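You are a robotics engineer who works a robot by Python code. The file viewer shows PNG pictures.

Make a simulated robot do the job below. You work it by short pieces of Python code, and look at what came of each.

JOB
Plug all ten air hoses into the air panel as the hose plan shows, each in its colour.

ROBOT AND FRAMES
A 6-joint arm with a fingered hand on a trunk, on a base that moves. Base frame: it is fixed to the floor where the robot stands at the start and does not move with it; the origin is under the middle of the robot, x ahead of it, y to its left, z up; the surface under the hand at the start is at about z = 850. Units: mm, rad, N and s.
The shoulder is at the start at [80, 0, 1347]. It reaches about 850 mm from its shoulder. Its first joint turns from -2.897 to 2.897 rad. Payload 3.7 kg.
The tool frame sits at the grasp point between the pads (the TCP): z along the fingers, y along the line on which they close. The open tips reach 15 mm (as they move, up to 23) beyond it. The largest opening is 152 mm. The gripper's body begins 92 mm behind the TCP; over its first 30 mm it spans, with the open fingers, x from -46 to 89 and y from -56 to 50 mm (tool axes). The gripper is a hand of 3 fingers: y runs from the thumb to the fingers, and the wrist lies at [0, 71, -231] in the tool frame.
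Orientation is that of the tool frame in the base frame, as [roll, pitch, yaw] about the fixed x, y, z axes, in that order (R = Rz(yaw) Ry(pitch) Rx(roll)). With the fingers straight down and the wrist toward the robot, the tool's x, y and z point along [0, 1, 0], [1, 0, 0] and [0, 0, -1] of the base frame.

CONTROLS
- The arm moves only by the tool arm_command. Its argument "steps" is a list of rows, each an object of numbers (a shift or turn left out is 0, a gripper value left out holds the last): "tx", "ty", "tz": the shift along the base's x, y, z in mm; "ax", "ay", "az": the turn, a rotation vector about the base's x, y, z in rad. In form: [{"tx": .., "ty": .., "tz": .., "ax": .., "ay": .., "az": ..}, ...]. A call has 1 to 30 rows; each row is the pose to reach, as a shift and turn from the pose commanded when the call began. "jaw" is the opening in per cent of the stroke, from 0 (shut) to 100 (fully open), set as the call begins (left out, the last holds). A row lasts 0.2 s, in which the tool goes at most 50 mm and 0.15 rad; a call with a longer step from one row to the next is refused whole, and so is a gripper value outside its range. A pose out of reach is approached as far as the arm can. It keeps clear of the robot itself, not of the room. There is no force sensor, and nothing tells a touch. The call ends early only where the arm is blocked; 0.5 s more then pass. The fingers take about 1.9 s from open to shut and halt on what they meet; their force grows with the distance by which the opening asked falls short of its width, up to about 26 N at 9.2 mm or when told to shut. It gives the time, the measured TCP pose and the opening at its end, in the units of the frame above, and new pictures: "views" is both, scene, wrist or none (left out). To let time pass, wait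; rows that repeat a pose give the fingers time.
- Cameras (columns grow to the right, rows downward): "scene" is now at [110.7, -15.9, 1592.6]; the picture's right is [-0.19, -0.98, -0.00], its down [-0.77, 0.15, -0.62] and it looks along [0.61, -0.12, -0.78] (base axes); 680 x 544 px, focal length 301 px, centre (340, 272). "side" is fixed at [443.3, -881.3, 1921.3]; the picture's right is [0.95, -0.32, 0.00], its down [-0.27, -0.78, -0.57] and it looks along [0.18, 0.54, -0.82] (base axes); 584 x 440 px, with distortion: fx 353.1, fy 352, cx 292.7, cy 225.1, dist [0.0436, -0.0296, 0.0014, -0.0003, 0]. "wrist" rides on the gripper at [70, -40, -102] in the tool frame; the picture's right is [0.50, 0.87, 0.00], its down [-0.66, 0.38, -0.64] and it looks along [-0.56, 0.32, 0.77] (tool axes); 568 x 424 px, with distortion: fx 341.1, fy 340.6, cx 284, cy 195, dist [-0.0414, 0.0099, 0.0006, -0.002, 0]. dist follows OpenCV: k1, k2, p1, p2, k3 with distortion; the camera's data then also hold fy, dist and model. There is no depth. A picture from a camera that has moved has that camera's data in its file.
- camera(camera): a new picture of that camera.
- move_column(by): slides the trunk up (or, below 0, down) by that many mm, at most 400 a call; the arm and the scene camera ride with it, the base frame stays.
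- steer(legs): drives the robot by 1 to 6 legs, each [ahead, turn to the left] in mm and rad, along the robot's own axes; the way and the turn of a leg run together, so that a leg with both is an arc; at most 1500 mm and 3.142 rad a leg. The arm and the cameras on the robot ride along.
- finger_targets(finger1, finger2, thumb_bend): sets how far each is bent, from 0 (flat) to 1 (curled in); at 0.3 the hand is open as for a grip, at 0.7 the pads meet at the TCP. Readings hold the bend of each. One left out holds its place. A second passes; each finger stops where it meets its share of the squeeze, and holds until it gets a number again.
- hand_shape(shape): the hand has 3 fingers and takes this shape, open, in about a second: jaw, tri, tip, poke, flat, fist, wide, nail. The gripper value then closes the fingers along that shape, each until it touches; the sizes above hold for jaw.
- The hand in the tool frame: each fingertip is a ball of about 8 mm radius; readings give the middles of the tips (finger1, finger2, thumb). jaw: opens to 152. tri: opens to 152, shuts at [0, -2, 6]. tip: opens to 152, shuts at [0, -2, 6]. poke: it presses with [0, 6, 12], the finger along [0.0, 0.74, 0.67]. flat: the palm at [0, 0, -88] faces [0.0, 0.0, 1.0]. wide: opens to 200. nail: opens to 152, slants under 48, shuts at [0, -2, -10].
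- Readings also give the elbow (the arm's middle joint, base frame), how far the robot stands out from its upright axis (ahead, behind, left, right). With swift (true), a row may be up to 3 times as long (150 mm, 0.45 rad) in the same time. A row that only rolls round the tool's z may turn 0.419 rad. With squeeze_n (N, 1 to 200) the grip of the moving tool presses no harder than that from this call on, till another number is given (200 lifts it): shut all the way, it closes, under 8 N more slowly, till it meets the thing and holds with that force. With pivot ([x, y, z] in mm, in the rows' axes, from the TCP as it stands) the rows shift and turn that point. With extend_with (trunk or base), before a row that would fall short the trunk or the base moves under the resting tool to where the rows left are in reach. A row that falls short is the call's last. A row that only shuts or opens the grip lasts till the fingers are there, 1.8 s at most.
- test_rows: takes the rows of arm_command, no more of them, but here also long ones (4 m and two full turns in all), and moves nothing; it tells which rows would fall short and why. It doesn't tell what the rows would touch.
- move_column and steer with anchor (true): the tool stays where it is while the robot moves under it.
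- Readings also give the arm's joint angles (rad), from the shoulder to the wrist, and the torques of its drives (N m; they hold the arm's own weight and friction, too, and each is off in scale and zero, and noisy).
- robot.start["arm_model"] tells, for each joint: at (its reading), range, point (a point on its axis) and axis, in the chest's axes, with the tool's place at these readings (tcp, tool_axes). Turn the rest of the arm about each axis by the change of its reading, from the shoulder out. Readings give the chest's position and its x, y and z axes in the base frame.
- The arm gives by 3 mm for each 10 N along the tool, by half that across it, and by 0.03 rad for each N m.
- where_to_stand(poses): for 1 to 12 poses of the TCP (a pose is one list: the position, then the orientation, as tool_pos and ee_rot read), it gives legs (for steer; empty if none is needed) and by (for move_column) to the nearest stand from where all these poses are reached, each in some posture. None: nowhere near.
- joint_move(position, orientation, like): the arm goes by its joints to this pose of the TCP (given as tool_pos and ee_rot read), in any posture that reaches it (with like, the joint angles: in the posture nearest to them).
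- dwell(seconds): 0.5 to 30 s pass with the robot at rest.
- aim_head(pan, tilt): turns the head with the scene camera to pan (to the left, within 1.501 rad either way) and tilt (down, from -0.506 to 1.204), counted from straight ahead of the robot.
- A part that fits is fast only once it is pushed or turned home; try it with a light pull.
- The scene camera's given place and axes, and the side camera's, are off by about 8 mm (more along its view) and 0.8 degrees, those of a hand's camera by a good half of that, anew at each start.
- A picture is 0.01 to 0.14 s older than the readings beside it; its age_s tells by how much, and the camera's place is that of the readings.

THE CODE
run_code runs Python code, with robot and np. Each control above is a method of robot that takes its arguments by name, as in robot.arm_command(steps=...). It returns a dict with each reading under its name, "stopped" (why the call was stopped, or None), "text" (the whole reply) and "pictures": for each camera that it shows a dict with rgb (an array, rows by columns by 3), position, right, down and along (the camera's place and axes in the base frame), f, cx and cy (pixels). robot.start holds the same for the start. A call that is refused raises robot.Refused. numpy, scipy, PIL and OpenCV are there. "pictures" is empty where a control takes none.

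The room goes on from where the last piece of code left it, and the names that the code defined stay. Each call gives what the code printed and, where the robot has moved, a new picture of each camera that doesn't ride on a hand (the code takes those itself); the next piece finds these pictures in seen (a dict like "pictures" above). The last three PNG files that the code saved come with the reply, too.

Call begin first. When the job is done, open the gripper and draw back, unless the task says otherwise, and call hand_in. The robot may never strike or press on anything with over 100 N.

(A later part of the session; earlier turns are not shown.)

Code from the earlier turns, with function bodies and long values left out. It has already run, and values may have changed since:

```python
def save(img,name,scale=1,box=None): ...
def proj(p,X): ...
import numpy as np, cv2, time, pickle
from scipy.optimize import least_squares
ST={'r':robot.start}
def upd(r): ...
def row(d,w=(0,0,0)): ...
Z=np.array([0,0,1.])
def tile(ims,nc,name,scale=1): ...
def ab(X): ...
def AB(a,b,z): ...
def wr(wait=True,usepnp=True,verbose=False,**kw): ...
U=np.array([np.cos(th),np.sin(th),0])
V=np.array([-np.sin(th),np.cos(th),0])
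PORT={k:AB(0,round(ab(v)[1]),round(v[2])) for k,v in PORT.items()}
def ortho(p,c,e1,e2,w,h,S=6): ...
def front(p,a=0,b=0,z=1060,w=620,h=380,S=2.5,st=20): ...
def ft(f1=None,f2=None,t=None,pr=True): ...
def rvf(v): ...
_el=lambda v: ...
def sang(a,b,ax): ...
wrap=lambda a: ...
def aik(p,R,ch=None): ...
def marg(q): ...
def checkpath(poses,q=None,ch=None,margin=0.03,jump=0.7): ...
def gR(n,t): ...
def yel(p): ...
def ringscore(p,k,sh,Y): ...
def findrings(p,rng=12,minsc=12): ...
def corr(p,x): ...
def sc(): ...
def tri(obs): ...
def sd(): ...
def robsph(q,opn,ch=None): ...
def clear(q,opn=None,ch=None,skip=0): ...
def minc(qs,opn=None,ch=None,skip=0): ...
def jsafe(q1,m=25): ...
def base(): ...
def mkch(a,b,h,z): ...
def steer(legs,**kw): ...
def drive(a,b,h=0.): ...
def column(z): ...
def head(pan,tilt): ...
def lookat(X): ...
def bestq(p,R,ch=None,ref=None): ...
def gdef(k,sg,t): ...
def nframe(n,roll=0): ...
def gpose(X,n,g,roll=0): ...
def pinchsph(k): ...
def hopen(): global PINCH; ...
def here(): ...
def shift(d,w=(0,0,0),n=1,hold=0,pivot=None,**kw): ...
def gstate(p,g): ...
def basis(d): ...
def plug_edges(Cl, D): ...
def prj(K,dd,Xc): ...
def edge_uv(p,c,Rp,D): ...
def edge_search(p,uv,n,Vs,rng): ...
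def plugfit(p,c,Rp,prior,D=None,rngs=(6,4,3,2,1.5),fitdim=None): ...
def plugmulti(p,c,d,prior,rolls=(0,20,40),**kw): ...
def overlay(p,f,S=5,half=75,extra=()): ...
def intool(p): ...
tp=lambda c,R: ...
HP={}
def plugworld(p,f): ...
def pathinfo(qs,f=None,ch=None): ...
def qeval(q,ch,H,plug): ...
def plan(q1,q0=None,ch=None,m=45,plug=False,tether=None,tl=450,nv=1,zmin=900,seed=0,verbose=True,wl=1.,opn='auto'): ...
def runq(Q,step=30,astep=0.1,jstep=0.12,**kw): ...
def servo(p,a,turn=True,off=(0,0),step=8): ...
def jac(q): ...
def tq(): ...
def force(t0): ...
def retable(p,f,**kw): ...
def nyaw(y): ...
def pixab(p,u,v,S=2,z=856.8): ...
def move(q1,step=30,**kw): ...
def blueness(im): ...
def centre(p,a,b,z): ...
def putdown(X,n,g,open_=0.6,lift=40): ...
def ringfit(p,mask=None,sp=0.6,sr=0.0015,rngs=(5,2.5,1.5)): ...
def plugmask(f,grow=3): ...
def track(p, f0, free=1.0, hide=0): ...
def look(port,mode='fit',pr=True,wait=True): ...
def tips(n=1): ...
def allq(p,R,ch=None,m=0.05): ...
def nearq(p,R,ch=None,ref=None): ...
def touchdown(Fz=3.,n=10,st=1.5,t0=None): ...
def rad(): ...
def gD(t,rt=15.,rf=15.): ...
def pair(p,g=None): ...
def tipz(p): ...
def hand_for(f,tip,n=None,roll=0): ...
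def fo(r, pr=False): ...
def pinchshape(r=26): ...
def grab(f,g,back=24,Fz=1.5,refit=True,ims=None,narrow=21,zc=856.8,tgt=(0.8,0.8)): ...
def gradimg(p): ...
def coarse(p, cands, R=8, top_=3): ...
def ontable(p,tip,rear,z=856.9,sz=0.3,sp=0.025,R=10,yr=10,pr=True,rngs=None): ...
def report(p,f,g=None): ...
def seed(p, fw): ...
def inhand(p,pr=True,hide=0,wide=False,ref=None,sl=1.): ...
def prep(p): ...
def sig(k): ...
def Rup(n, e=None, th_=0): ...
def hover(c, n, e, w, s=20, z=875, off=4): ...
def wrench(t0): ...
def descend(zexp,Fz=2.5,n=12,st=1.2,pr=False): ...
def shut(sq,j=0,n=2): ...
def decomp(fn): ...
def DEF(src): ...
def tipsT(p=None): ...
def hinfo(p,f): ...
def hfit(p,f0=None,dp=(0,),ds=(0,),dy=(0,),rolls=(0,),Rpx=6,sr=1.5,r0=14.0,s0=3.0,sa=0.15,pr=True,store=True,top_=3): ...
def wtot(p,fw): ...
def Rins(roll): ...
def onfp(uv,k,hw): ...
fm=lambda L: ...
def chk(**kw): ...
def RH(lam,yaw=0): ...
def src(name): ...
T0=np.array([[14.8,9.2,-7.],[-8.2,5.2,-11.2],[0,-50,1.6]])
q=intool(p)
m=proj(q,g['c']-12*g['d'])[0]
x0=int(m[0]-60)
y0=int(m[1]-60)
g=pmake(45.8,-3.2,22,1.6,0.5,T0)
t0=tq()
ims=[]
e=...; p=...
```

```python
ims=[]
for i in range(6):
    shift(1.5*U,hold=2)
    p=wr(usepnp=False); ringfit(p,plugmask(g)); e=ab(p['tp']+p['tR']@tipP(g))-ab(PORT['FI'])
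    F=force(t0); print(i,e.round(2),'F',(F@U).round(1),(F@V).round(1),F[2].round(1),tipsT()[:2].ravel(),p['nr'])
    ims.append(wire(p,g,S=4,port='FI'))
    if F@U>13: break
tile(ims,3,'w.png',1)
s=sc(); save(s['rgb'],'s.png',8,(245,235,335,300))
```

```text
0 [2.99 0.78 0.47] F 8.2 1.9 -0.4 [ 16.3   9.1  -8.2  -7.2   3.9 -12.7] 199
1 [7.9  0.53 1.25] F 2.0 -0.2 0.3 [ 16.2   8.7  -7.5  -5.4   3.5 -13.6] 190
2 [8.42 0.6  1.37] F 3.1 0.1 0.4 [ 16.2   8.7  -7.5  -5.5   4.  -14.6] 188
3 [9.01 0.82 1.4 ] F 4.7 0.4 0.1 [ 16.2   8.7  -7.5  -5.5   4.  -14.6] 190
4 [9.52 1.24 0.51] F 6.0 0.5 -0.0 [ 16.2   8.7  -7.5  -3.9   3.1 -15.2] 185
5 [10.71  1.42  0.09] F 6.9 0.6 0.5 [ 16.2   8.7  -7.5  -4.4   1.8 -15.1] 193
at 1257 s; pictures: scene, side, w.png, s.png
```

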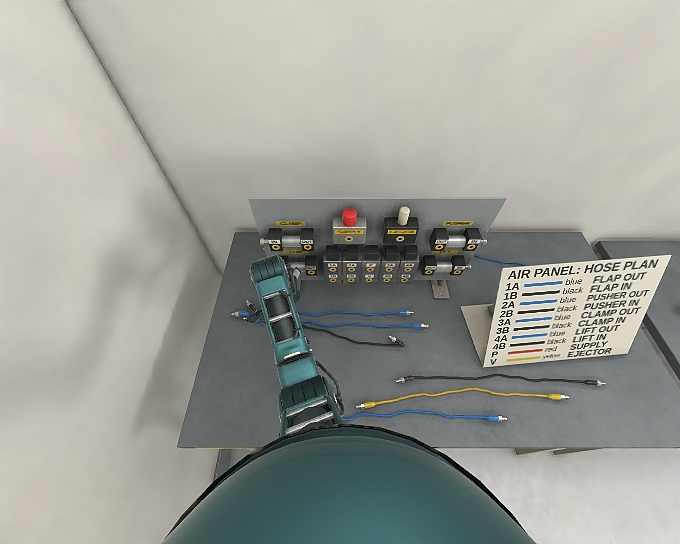

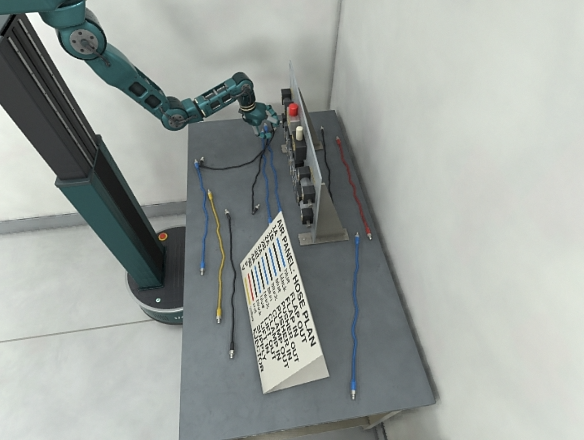

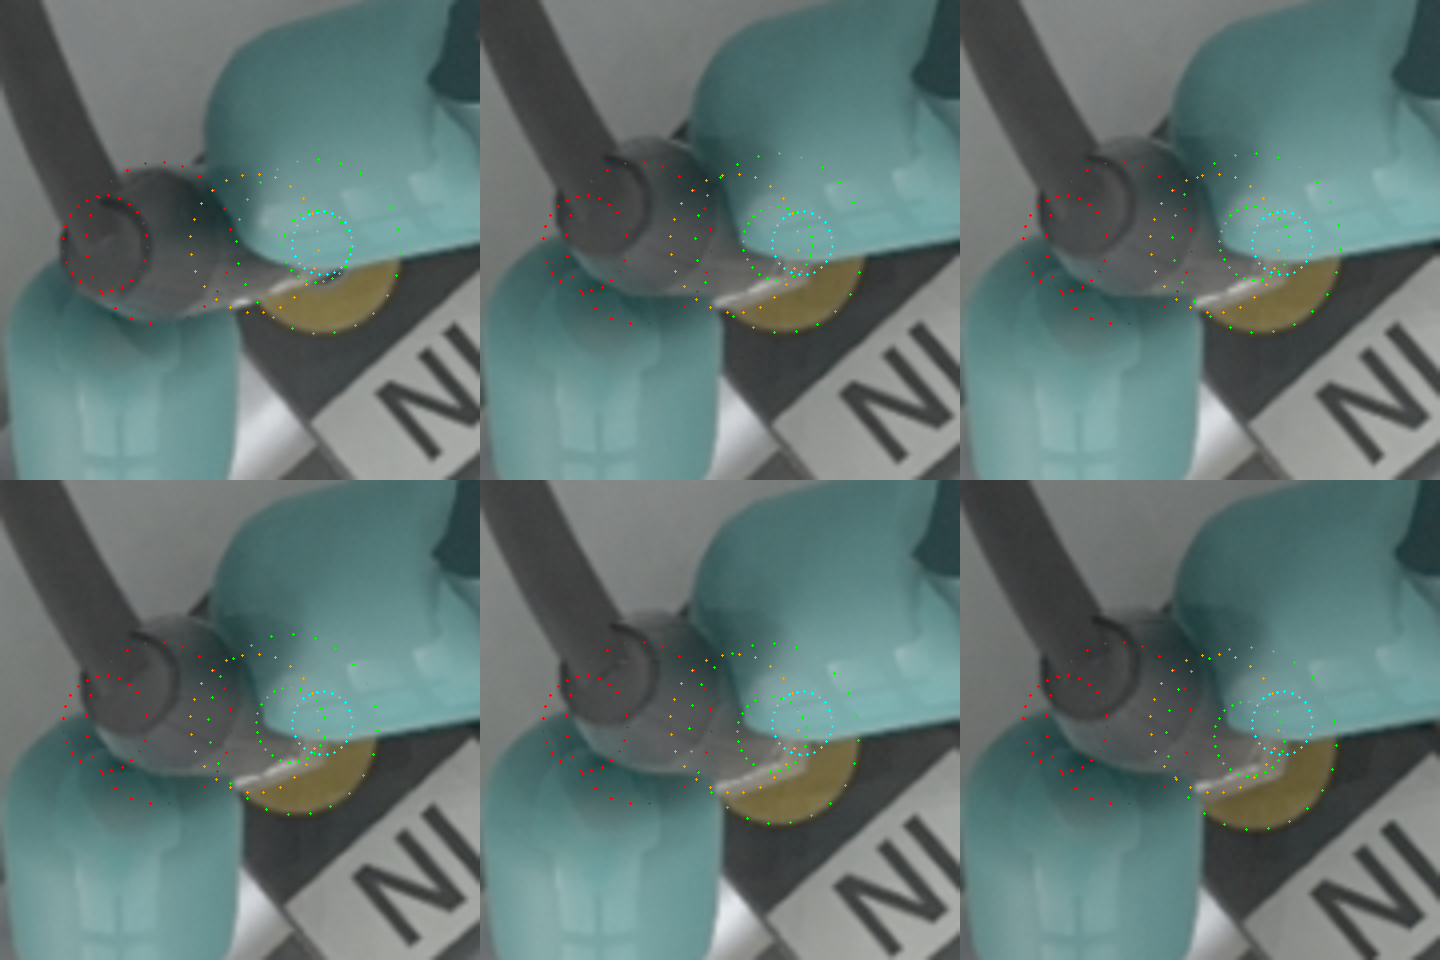

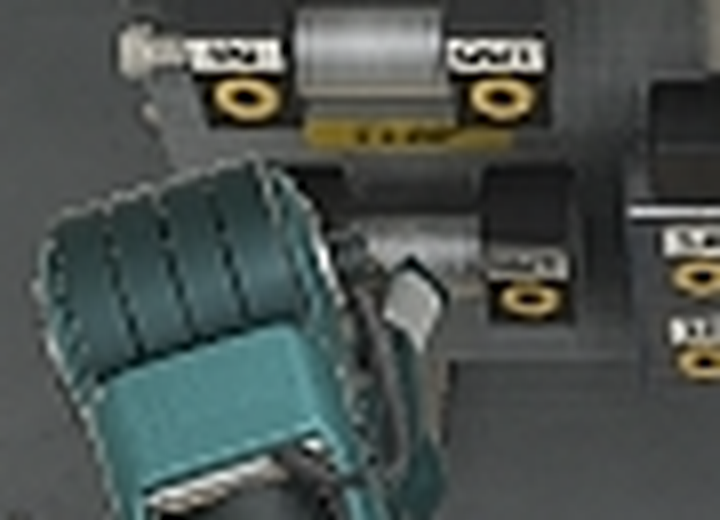

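```python
p=wr(usepnp=False); ringfit(p,plugmask(g))
T=tipsT(p); m=T[:2].mean(0); print(T, 'pinch',(ab(p['tp']+p['tR']@m)-ab(PORT['FI'])).round(1))
q=intool(p); mm=proj(q,g['c']-12*g['d'])[0]; x0=int(mm[0]-60); y0=int(mm[1]-60)
uv=np.array([1090-960,668-480])/4-0.5+[x0,y0]
def raypt(p,uv,a):
    def r(x): return proj(p,AB(a,x[0],x[1]))[0]-uv
    return least_squares(r,ab(p['tp'])[1:]).x
for dep in (3,5,7,9,11): print(dep,(raypt(p,uv,dep-53.5)-ab(PORT['FI'])[1:]).round(1))
ims=[]
for dep in (4,7,10):
    fw=dict(c=PORT['FI']+(dep-14.1)*U,d=U,R=basis(U)); ims.append(wire(p,wtot(p,fw),S=4,port='FI'))
tile(ims,3,'w.png',1); save(p['rgb'],'f.png',2)
```

```text
[[ 16.2   8.7  -7.5]
 [ -4.4   1.8 -15.1]
 [  0.  -52.1   1.6]] pinch [-28.9   4.9  -0.1]
3 [12.5 -1.5]
5 [11.6 -2.1]
7 [10.8 -2.8]
9 [10.  -3.5]
11 [ 9.1 -4.1]
at 1257 s; pictures: scene, side, w.png, f.png
```

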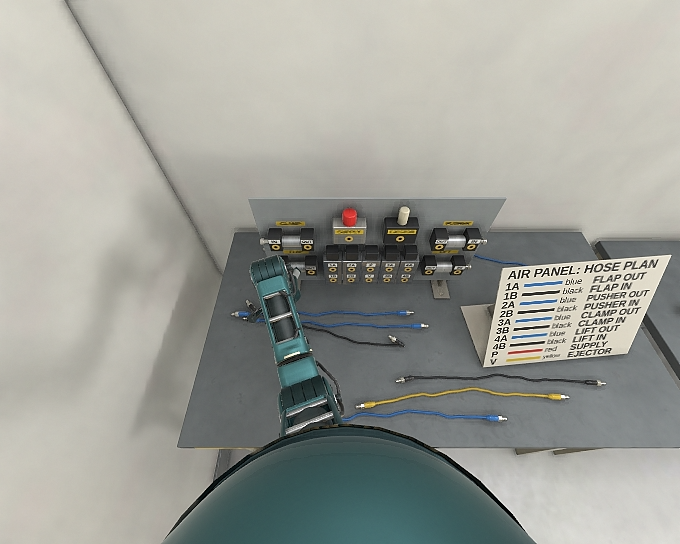

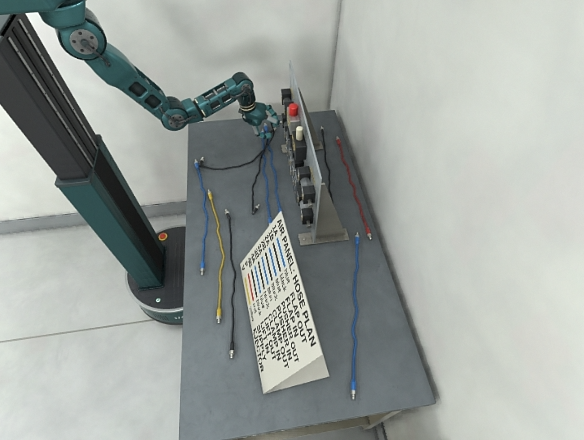

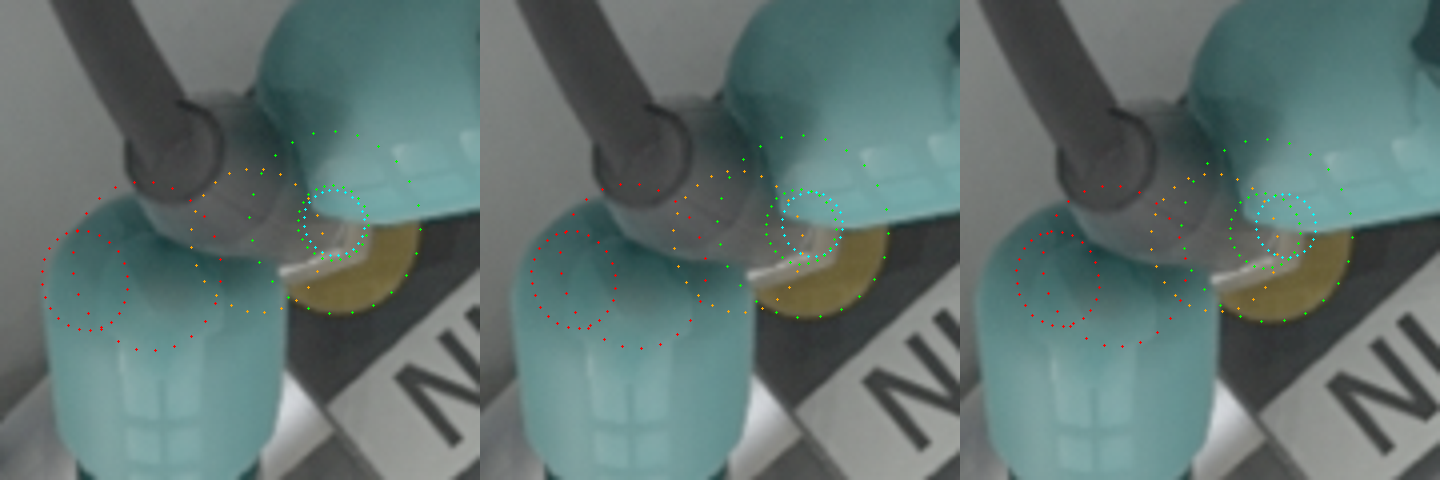

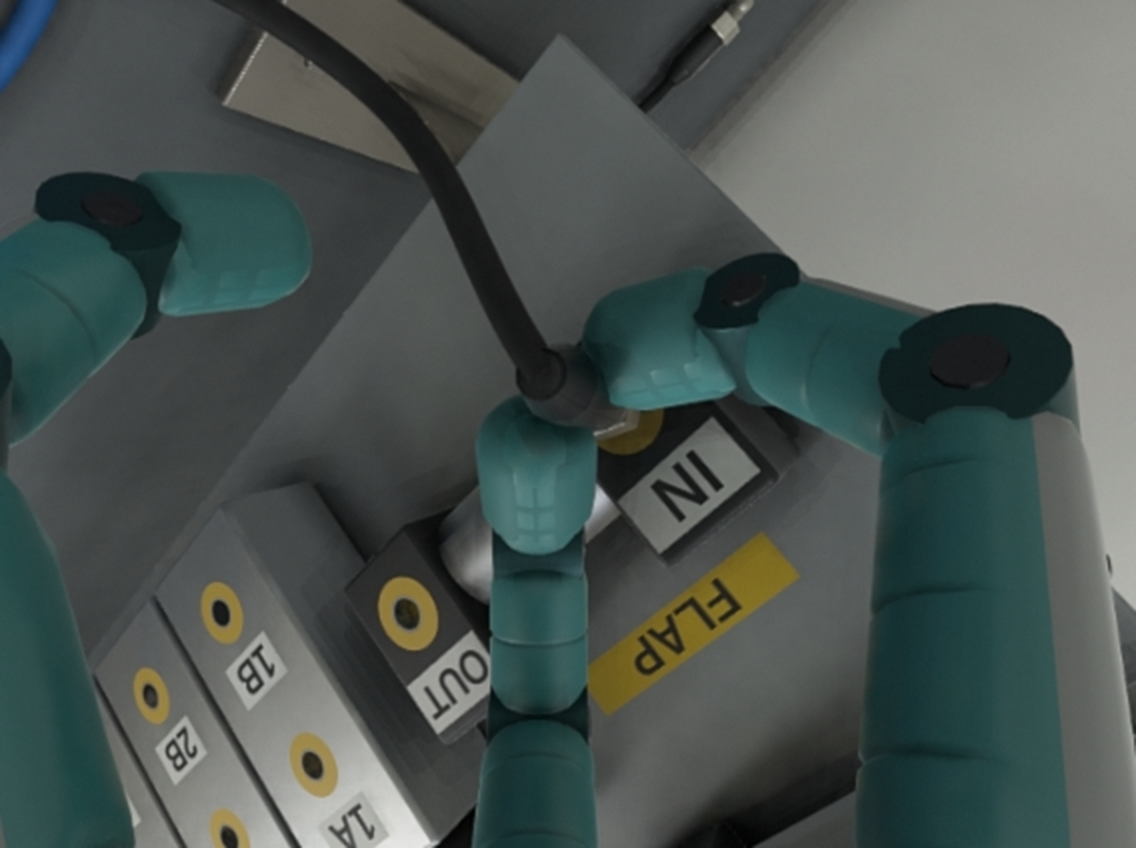

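```python
DEF('''
def pstat(port,t0,S=4):
    p=wr(usepnp=False); ringfit(p,plugmask(HP['f'])); T=tipsT(p); m=T[:2].mean(0)
    e=ab(p['tp']+p['tR']@m)-ab(PORT[port]); F=force(t0); dep=e[0]+HP['f']['s']+14.1
    print('pinch',e.round(1),'depth~%.1f'%dep,'F %.1f %.1f %.1f'%(F@U,F@V,F[2]),'gap %.1f'%np.linalg.norm(T[0]-T[1]),T[:2].ravel())
    fw=dict(c=PORT[port]+(min(dep,14.1)-14.1)*U,d=U,R=basis(U))
    p['w']=wire(p,wtot(p,fw),S=S,port=port); p['Fw']=np.array([F@U,F@V,F[2]]); p['dep']=dep; p['e']=e
    return p
''')
ims=[]
for i in range(3):
    shift(-2*V+0.5*Z,n=2,hold=2); p=pstat('FI',t0); ims.append(p['w'])
tile(ims,3,'w.png',1)
```

```text
pinch [-28.6   4.6   1.1] depth~7.5 F 7.7 -1.3 0.9 gap 24.6 [ 17.4  10.1  -7.3  -4.4   1.8 -15.1]
pinch [-28.1   2.3   1.3] depth~8.0 F 7.4 -1.7 1.0 gap 22.2 [ 15.8   8.8  -7.   -4.1   3.3 -15.1]
pinch [-26.7   0.6   1.4] depth~9.4 F 5.6 -2.9 1.4 gap 23.1 [ 16.2   9.4  -7.   -4.7   2.7 -14.3]
at 1261 s; pictures: scene, side, w.png
```

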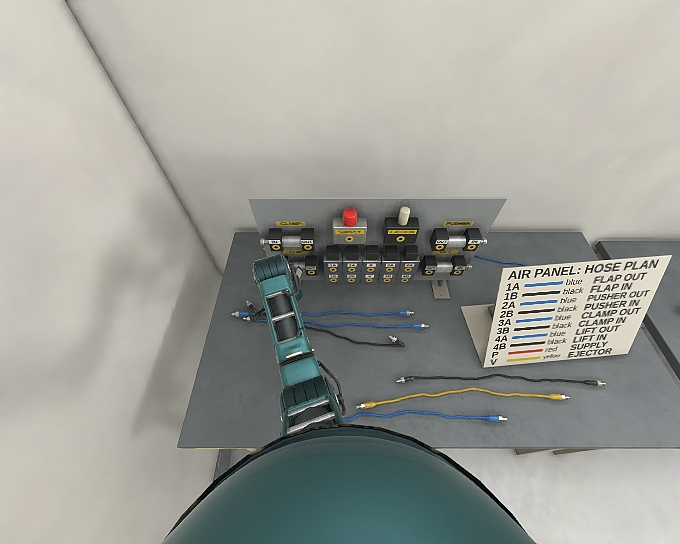

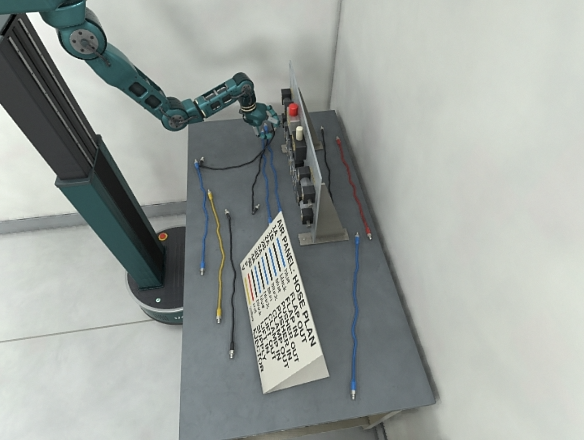

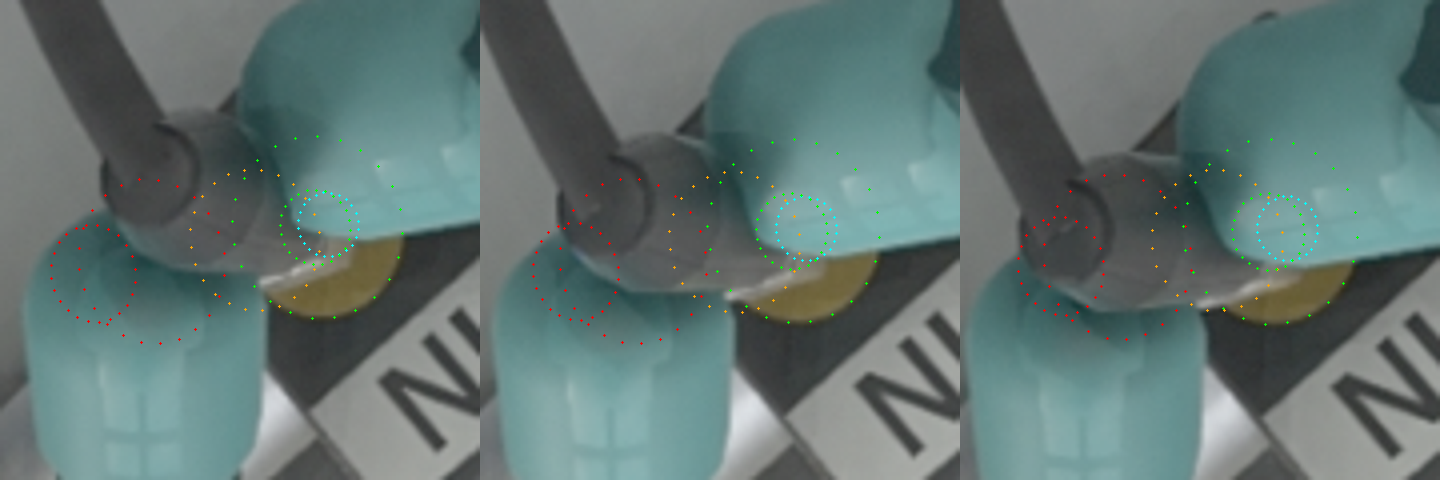

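```python
shift(-0.8*V+0.8*Z,n=1,hold=2); ims=[]
for i in range(6):
    shift(1.5*U,hold=2); p=pstat('FI',t0); ims.append(p['w'])
    if p['Fw'][0]>15: break
tile(ims,3,'w.png',1)
```

```text
pinch [-26.8   0.3   1.8] depth~9.3 F 7.6 -3.0 1.9 gap 24.0 [ 17.3   9.7  -7.6  -4.7   2.7 -14.3]
pinch [-25.6   0.7   1.6] depth~10.5 F 10.1 -2.3 1.0 gap 24.0 [ 17.3   9.7  -7.6  -4.7   2.7 -14.3]
pinch [-25.1   0.6   1.5] depth~11.0 F 12.0 -2.4 0.7 gap 24.0 [ 17.3   9.7  -7.6  -4.7   2.7 -14.3]
pinch [-24.9   1.1   1.4] depth~11.2 F 12.7 -2.9 1.6 gap 24.0 [ 17.3   9.7  -7.6  -4.7   2.7 -14.3]
pinch [-25.1   0.6   2.4] depth~11.0 F 15.2 -2.6 0.9 gap 23.9 [ 16.6  10.3  -8.7  -4.9   2.5 -15.6]
at 1269 s; pictures: scene, side, w.png
```

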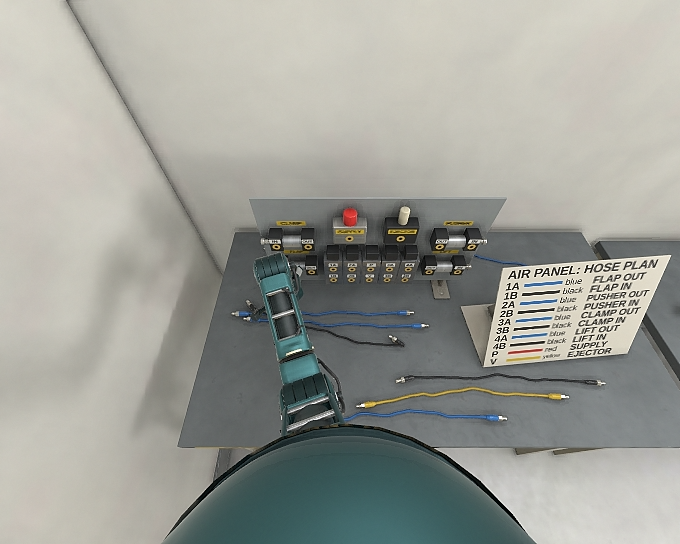

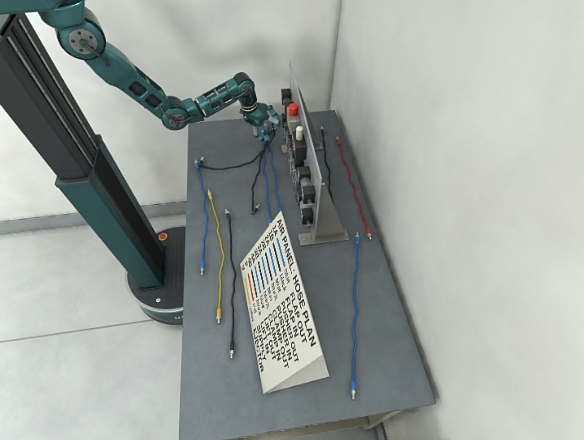

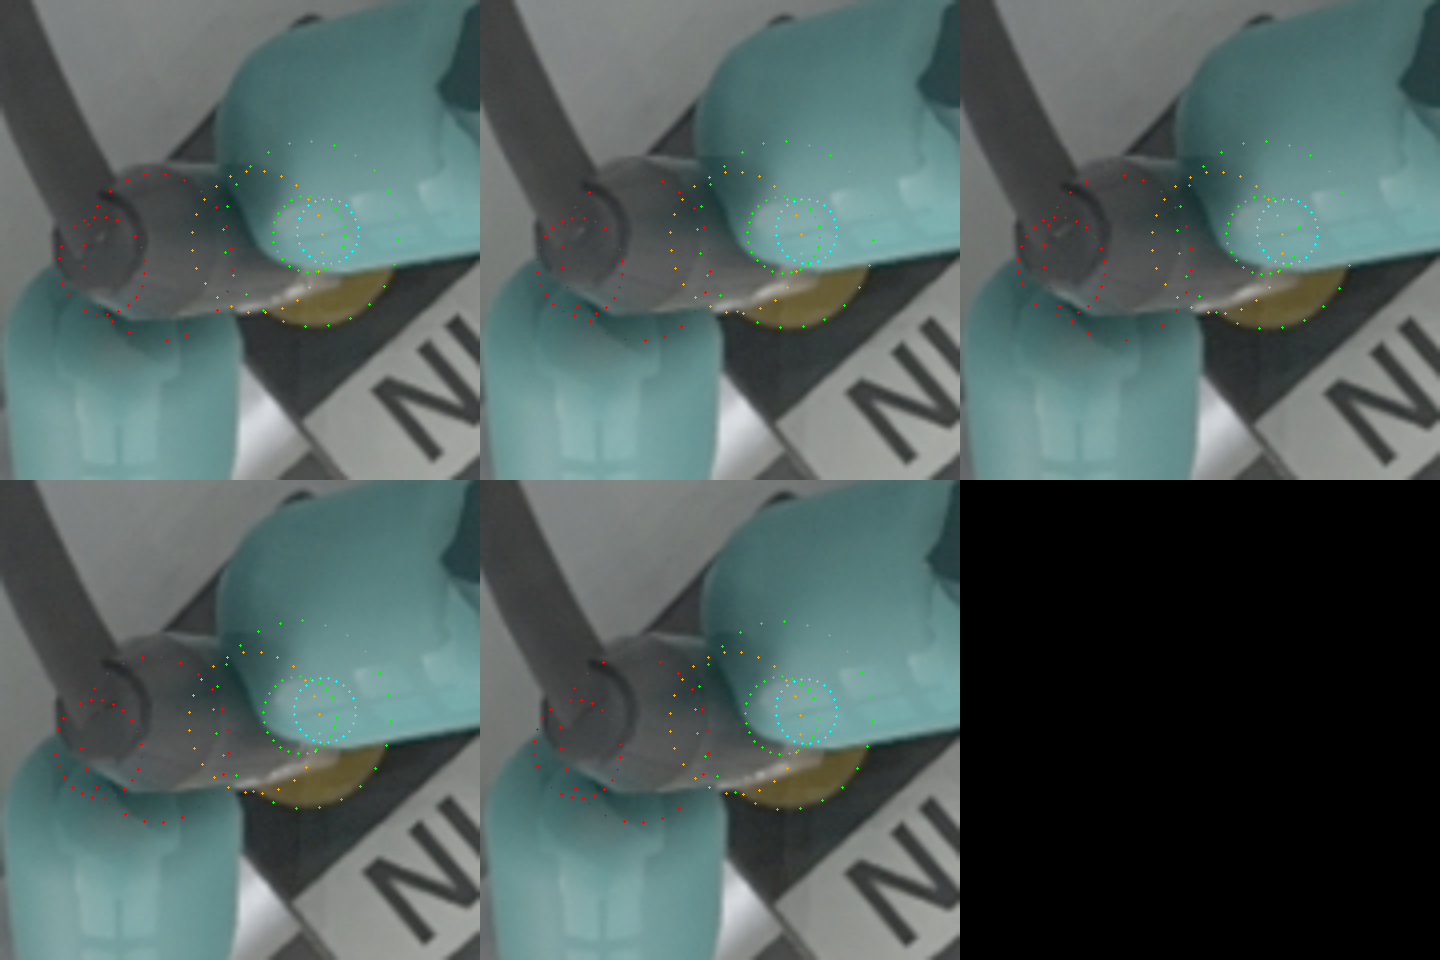

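```python
ims=[]
for d in (-0.8*V+0.8*Z,-0.8*V+0.8*Z,1.2*U,1.2*U,1.2*U):
    shift(d,hold=2); p=pstat('FI',t0); ims.append(p['w'])
    if p['Fw'][0]>19.5: break
tile(ims,3,'w.png',1)
```

```text
pinch [-25.1   0.2   2.4] depth~11.0 F 14.9 -3.1 2.4 gap 23.9 [ 16.6  10.3  -8.7  -4.9   2.5 -15.6]
pinch [-24.9  -0.1   3.2] depth~11.2 F 15.0 -3.2 3.1 gap 23.9 [ 16.6  10.3  -8.7  -4.9   2.5 -15.6]
pinch [-24.6   0.1   3.1] depth~11.5 F 16.2 -3.2 2.7 gap 23.9 [ 16.6  10.3  -8.7  -4.9   2.5 -15.6]
pinch [-24.3   0.4   3.7] depth~11.8 F 18.1 -2.8 2.9 gap 23.9 [ 16.6  10.3  -8.7  -4.9   2.5 -15.6]
pinch [-24.1   0.4   3.5] depth~12.0 F 18.5 -2.5 2.4 gap 23.9 [ 16.6  10.3  -8.7  -4.9   2.5 -15.6]
at 1275 s; pictures: scene, side, w.png
```

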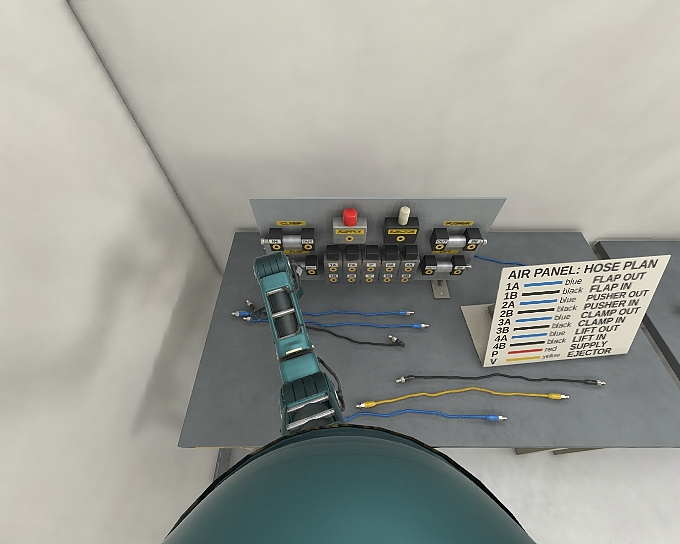

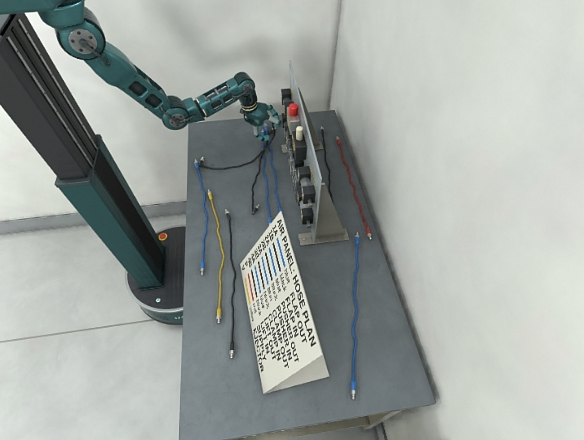

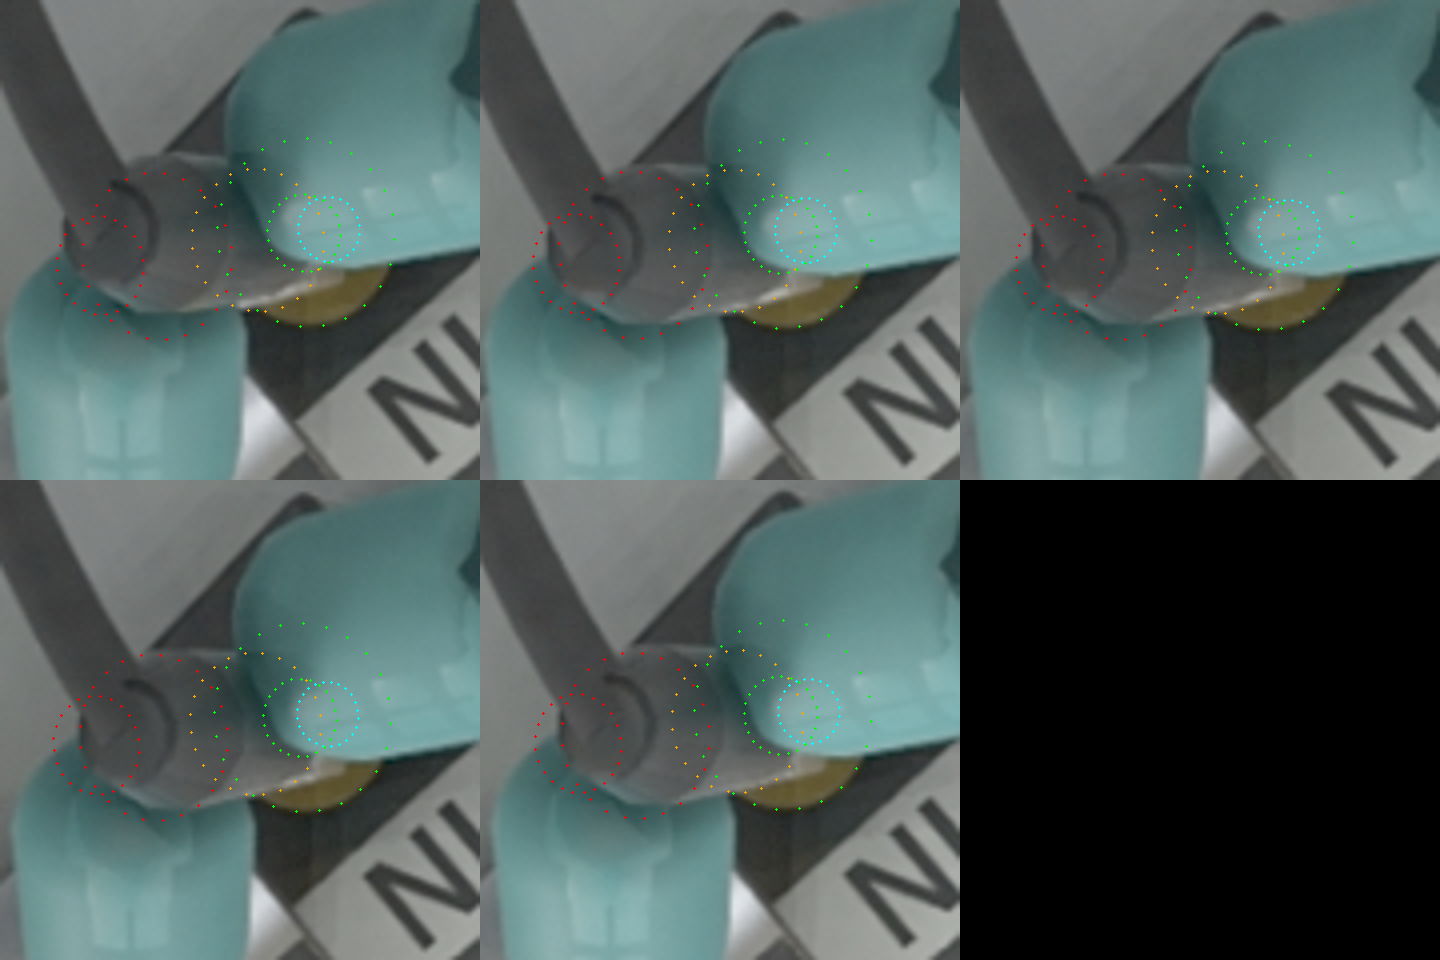

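```python
ims=[]
for d in (-4*U+0.7*V-0.7*Z,-4*U+0.7*V-0.7*Z,-3*U,-2*U,-1.5*U,-1.5*U,-1.5*U):
    shift(d,hold=2); p=pstat('FI',t0); ims.append(p['w'])
    if p['Fw'][0]<-3.5: break
tile(ims[-6:],3,'w.png',1)
```

```text
pinch [-23.4  -0.2   3.1] depth~12.7 F 14.3 -3.1 2.3 gap 23.8 [ 16.6  10.3  -8.7  -5.4   2.8 -14. ]
pinch [-24.2  -0.3   2.6] depth~11.9 F 7.7 -2.7 1.6 gap 24.5 [ 17.2   9.6  -7.3  -5.4   2.8 -14. ]
pinch [-25.1   0.2   3.2] depth~11.0 F 3.8 -2.2 1.6 gap 22.8 [ 17.2   9.6  -7.3  -3.6   3.2 -14.1]
pinch [-24.9  -0.2   3. ] depth~11.2 F 0.6 -2.4 0.6 gap 23.7 [ 17.5  10.5  -6.1  -3.6   3.2 -14.1]
pinch [-25.   -0.9   2.8] depth~11.1 F -1.1 -1.7 -0.5 gap 25.1 [ 18.1  10.7  -5.3  -4.    3.1 -14.5]
pinch [-26.1  -0.8   2.5] depth~10.0 F -2.6 -0.9 -0.2 gap 25.1 [ 18.1  10.7  -5.3  -4.    3.1 -14.5]
pinch [-27.9  -1.3   2.9] depth~8.2 F -2.2 -0.7 -0.5 gap 25.1 [ 18.1  10.7  -5.3  -4.    3.1 -14.5]
at 1283 s; pictures: scene, side, w.png
```

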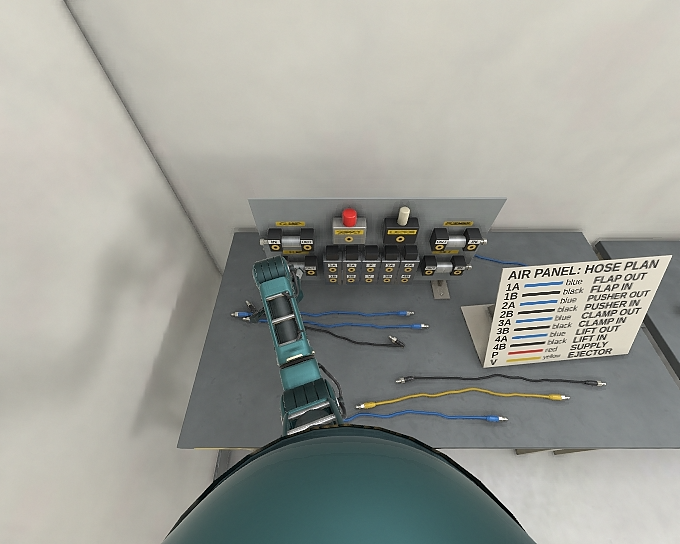

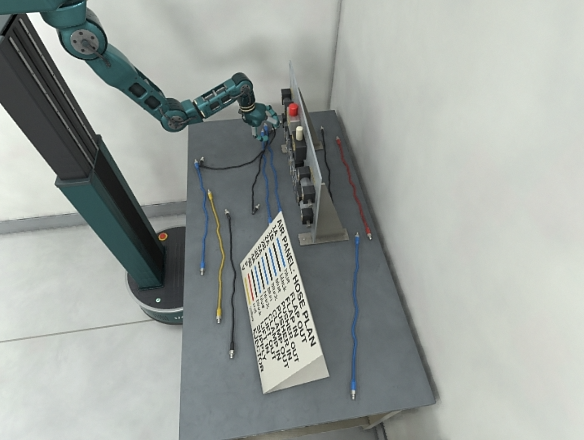

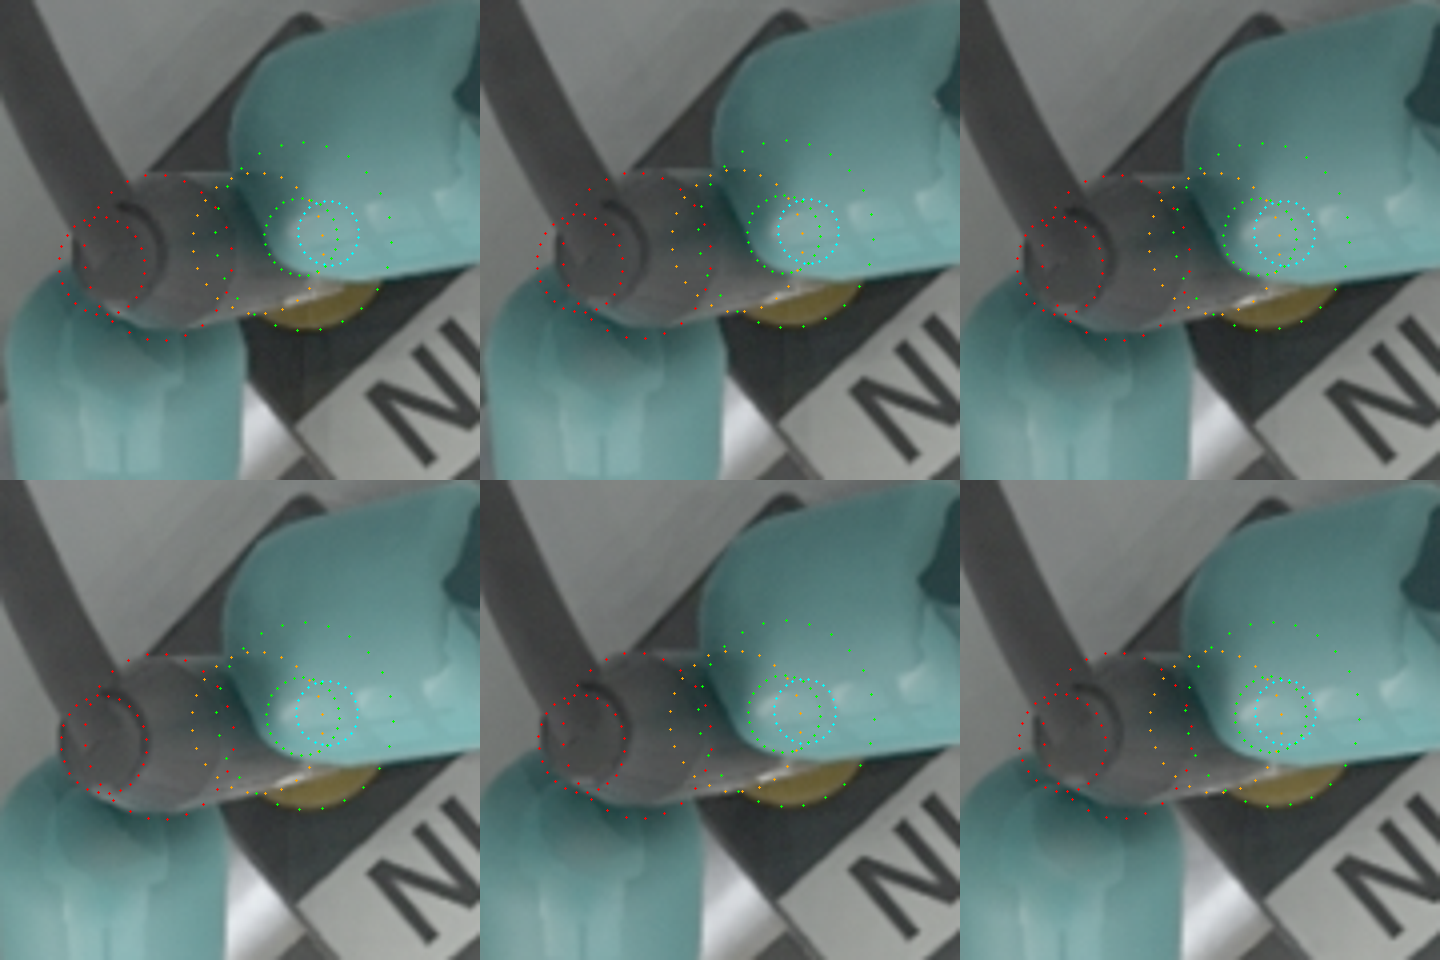

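```python
upd(robot.arm_command(steps=[row((0,0,0),(0,0,0))]*3,squeeze_n=26)); print(ST['r']['fingertips'],ST['r']['shape'])
ims=[]
for d in (3*U,3*U,3*U,3*U,2.5*U,2.5*U,2*U,2*U,2*U):
    shift(d,hold=2); p=pstat('FI',t0); ims.append(p['w'])
    if p['Fw'][0]>24: break
tile(ims[-9:],3,'w.png',0.9)
```

```text
[[19.2, 11.1, -6.1], [-4.0, 3.1, -14.5], [0.2, -67.7, -4.3]] fingers
pinch [-27.8  -0.8   2.9] depth~8.3 F 1.9 0.2 1.6 gap 26.7 [ 19.2  11.1  -6.1  -4.5   2.3 -14.7]
pinch [-26.2  -0.4   2.9] depth~9.9 F 3.9 0.7 0.7 gap 25.7 [ 19.2  11.1  -6.1  -3.2   2.1 -14.8]
pinch [-25.4   0.2   2.6] depth~10.7 F 7.5 0.8 1.0 gap 25.7 [ 19.2  11.1  -6.1  -3.2   2.1 -14.8]
pinch [-24.3  -0.6   2.2] depth~11.8 F 12.0 0.9 1.2 gap 26.2 [ 18.9  10.6  -6.7  -4.6   2.  -14.3]
pinch [-24.   -0.1   1.9] depth~12.1 F 14.9 1.2 0.6 gap 26.2 [ 18.9  10.6  -6.7  -4.6   2.  -14.3]
pinch [-23.3  -0.1   1.9] depth~12.8 F 18.4 2.1 1.3 gap 25.9 [ 19.   10.5  -7.9  -4.6   2.  -14.3]
pinch [-20.1   0.3   1.5] depth~16.0 F 16.0 0.3 1.5 gap 26.0 [ 19.2  10.5  -8.1  -4.6   2.  -14.3]
pinch [-19.5   0.3   1.6] depth~16.6 F 17.2 0.7 2.3 gap 26.0 [ 19.2  10.5  -8.1  -4.6   2.  -14.3]
pinch [-19.2   0.1   1.6] depth~16.9 F 20.2 1.4 2.5 gap 26.0 [ 19.2  10.5  -8.1  -4.6   2.  -14.3]
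at 1295 s; pictures: scene, side, w.png
```

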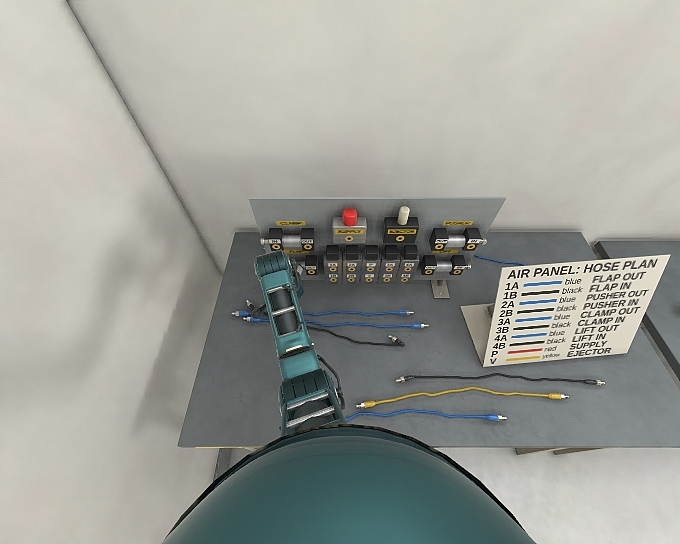

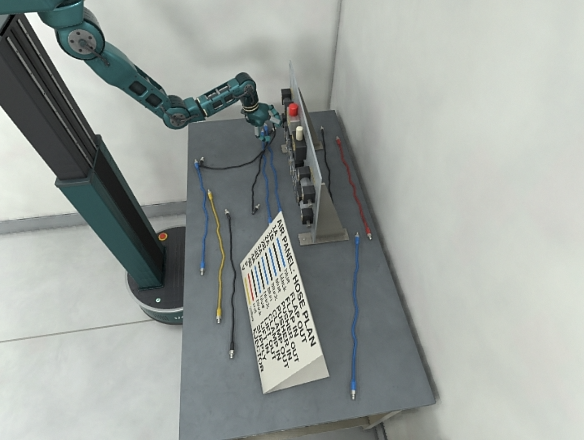

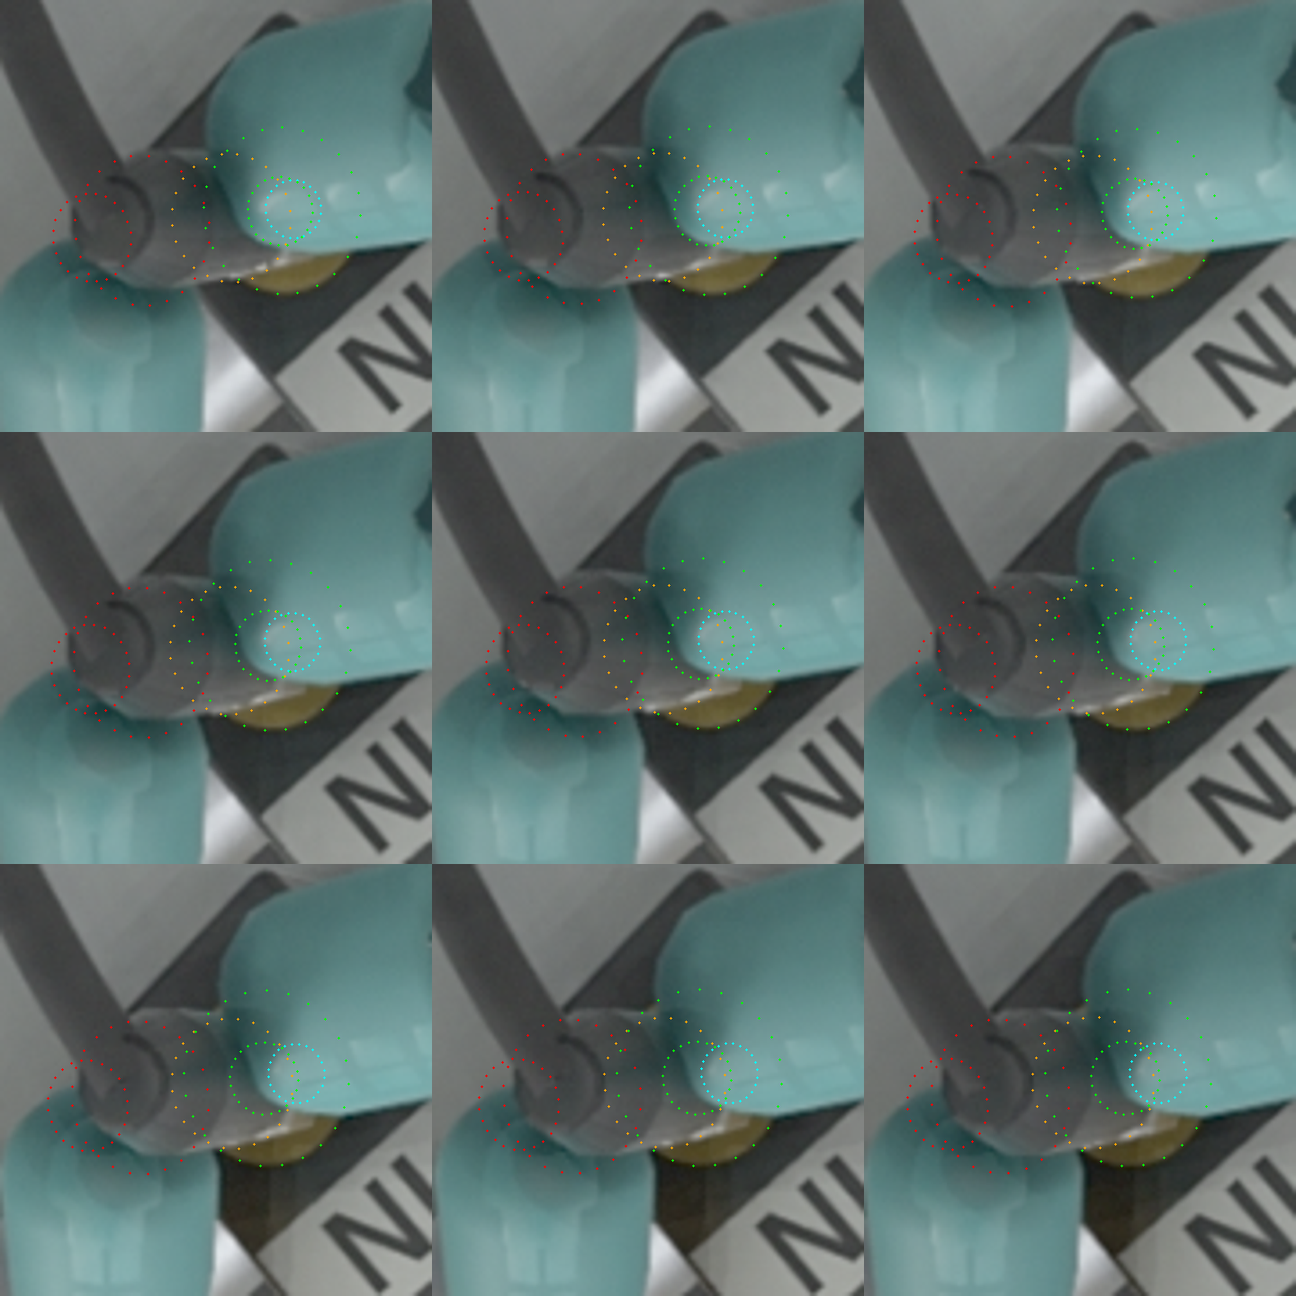

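```python
ims=[]
for d in (-5*U,-5*U,-3*U,-2*U,-2*U,-1.5*U,-1.5*U,-1.5*U):
    shift(d,hold=2); p=pstat('FI',t0); ims.append(p['w'])
    if p['Fw'][0]<-4.5: break
tile(ims[-3:],3,'w.png',1)
```

```text
pinch [-19.5  -0.1   1.8] depth~16.6 F 14.4 0.3 2.6 gap 26.0 [ 19.2  10.5  -8.1  -4.6   2.  -14.3]
pinch [-20.3   0.4   3.2] depth~15.8 F 7.7 -0.9 2.7 gap 25.1 [ 19.5  10.5  -8.7  -4.1   3.5 -13.6]
pinch [-20.1  -0.4   2.8] depth~16.0 F 2.6 -0.8 1.3 gap 25.0 [ 18.9  10.5  -6.9  -4.1   3.5 -13.6]
pinch [-22.3  -0.5   2.4] depth~13.8 F 0.5 -0.5 -0.3 gap 26.2 [ 20.1  10.6  -6.3  -3.4   1.7 -13.8]
pinch [-22.8  -0.6   2.5] depth~13.3 F -1.3 -0.1 0.2 gap 27.4 [ 20.7  11.6  -5.3  -3.4   1.7 -13.8]
pinch [-23.3  -0.6   1.9] depth~12.8 F -1.7 -0.0 0.4 gap 27.4 [ 20.2  11.5  -3.8  -3.4   1.7 -13.8]
pinch [-24.9   0.1   2.3] depth~11.2 F -2.3 1.0 1.0 gap 27.7 [ 20.4  12.5  -4.6  -3.4   1.7 -13.8]
pinch [-25.9  -0.3   2. ] depth~10.2 F -1.6 -0.0 0.1 gap 27.7 [ 20.4  12.5  -4.6  -3.4   1.7 -13.8]
at 1305 s; pictures: scene, side, w.png
```

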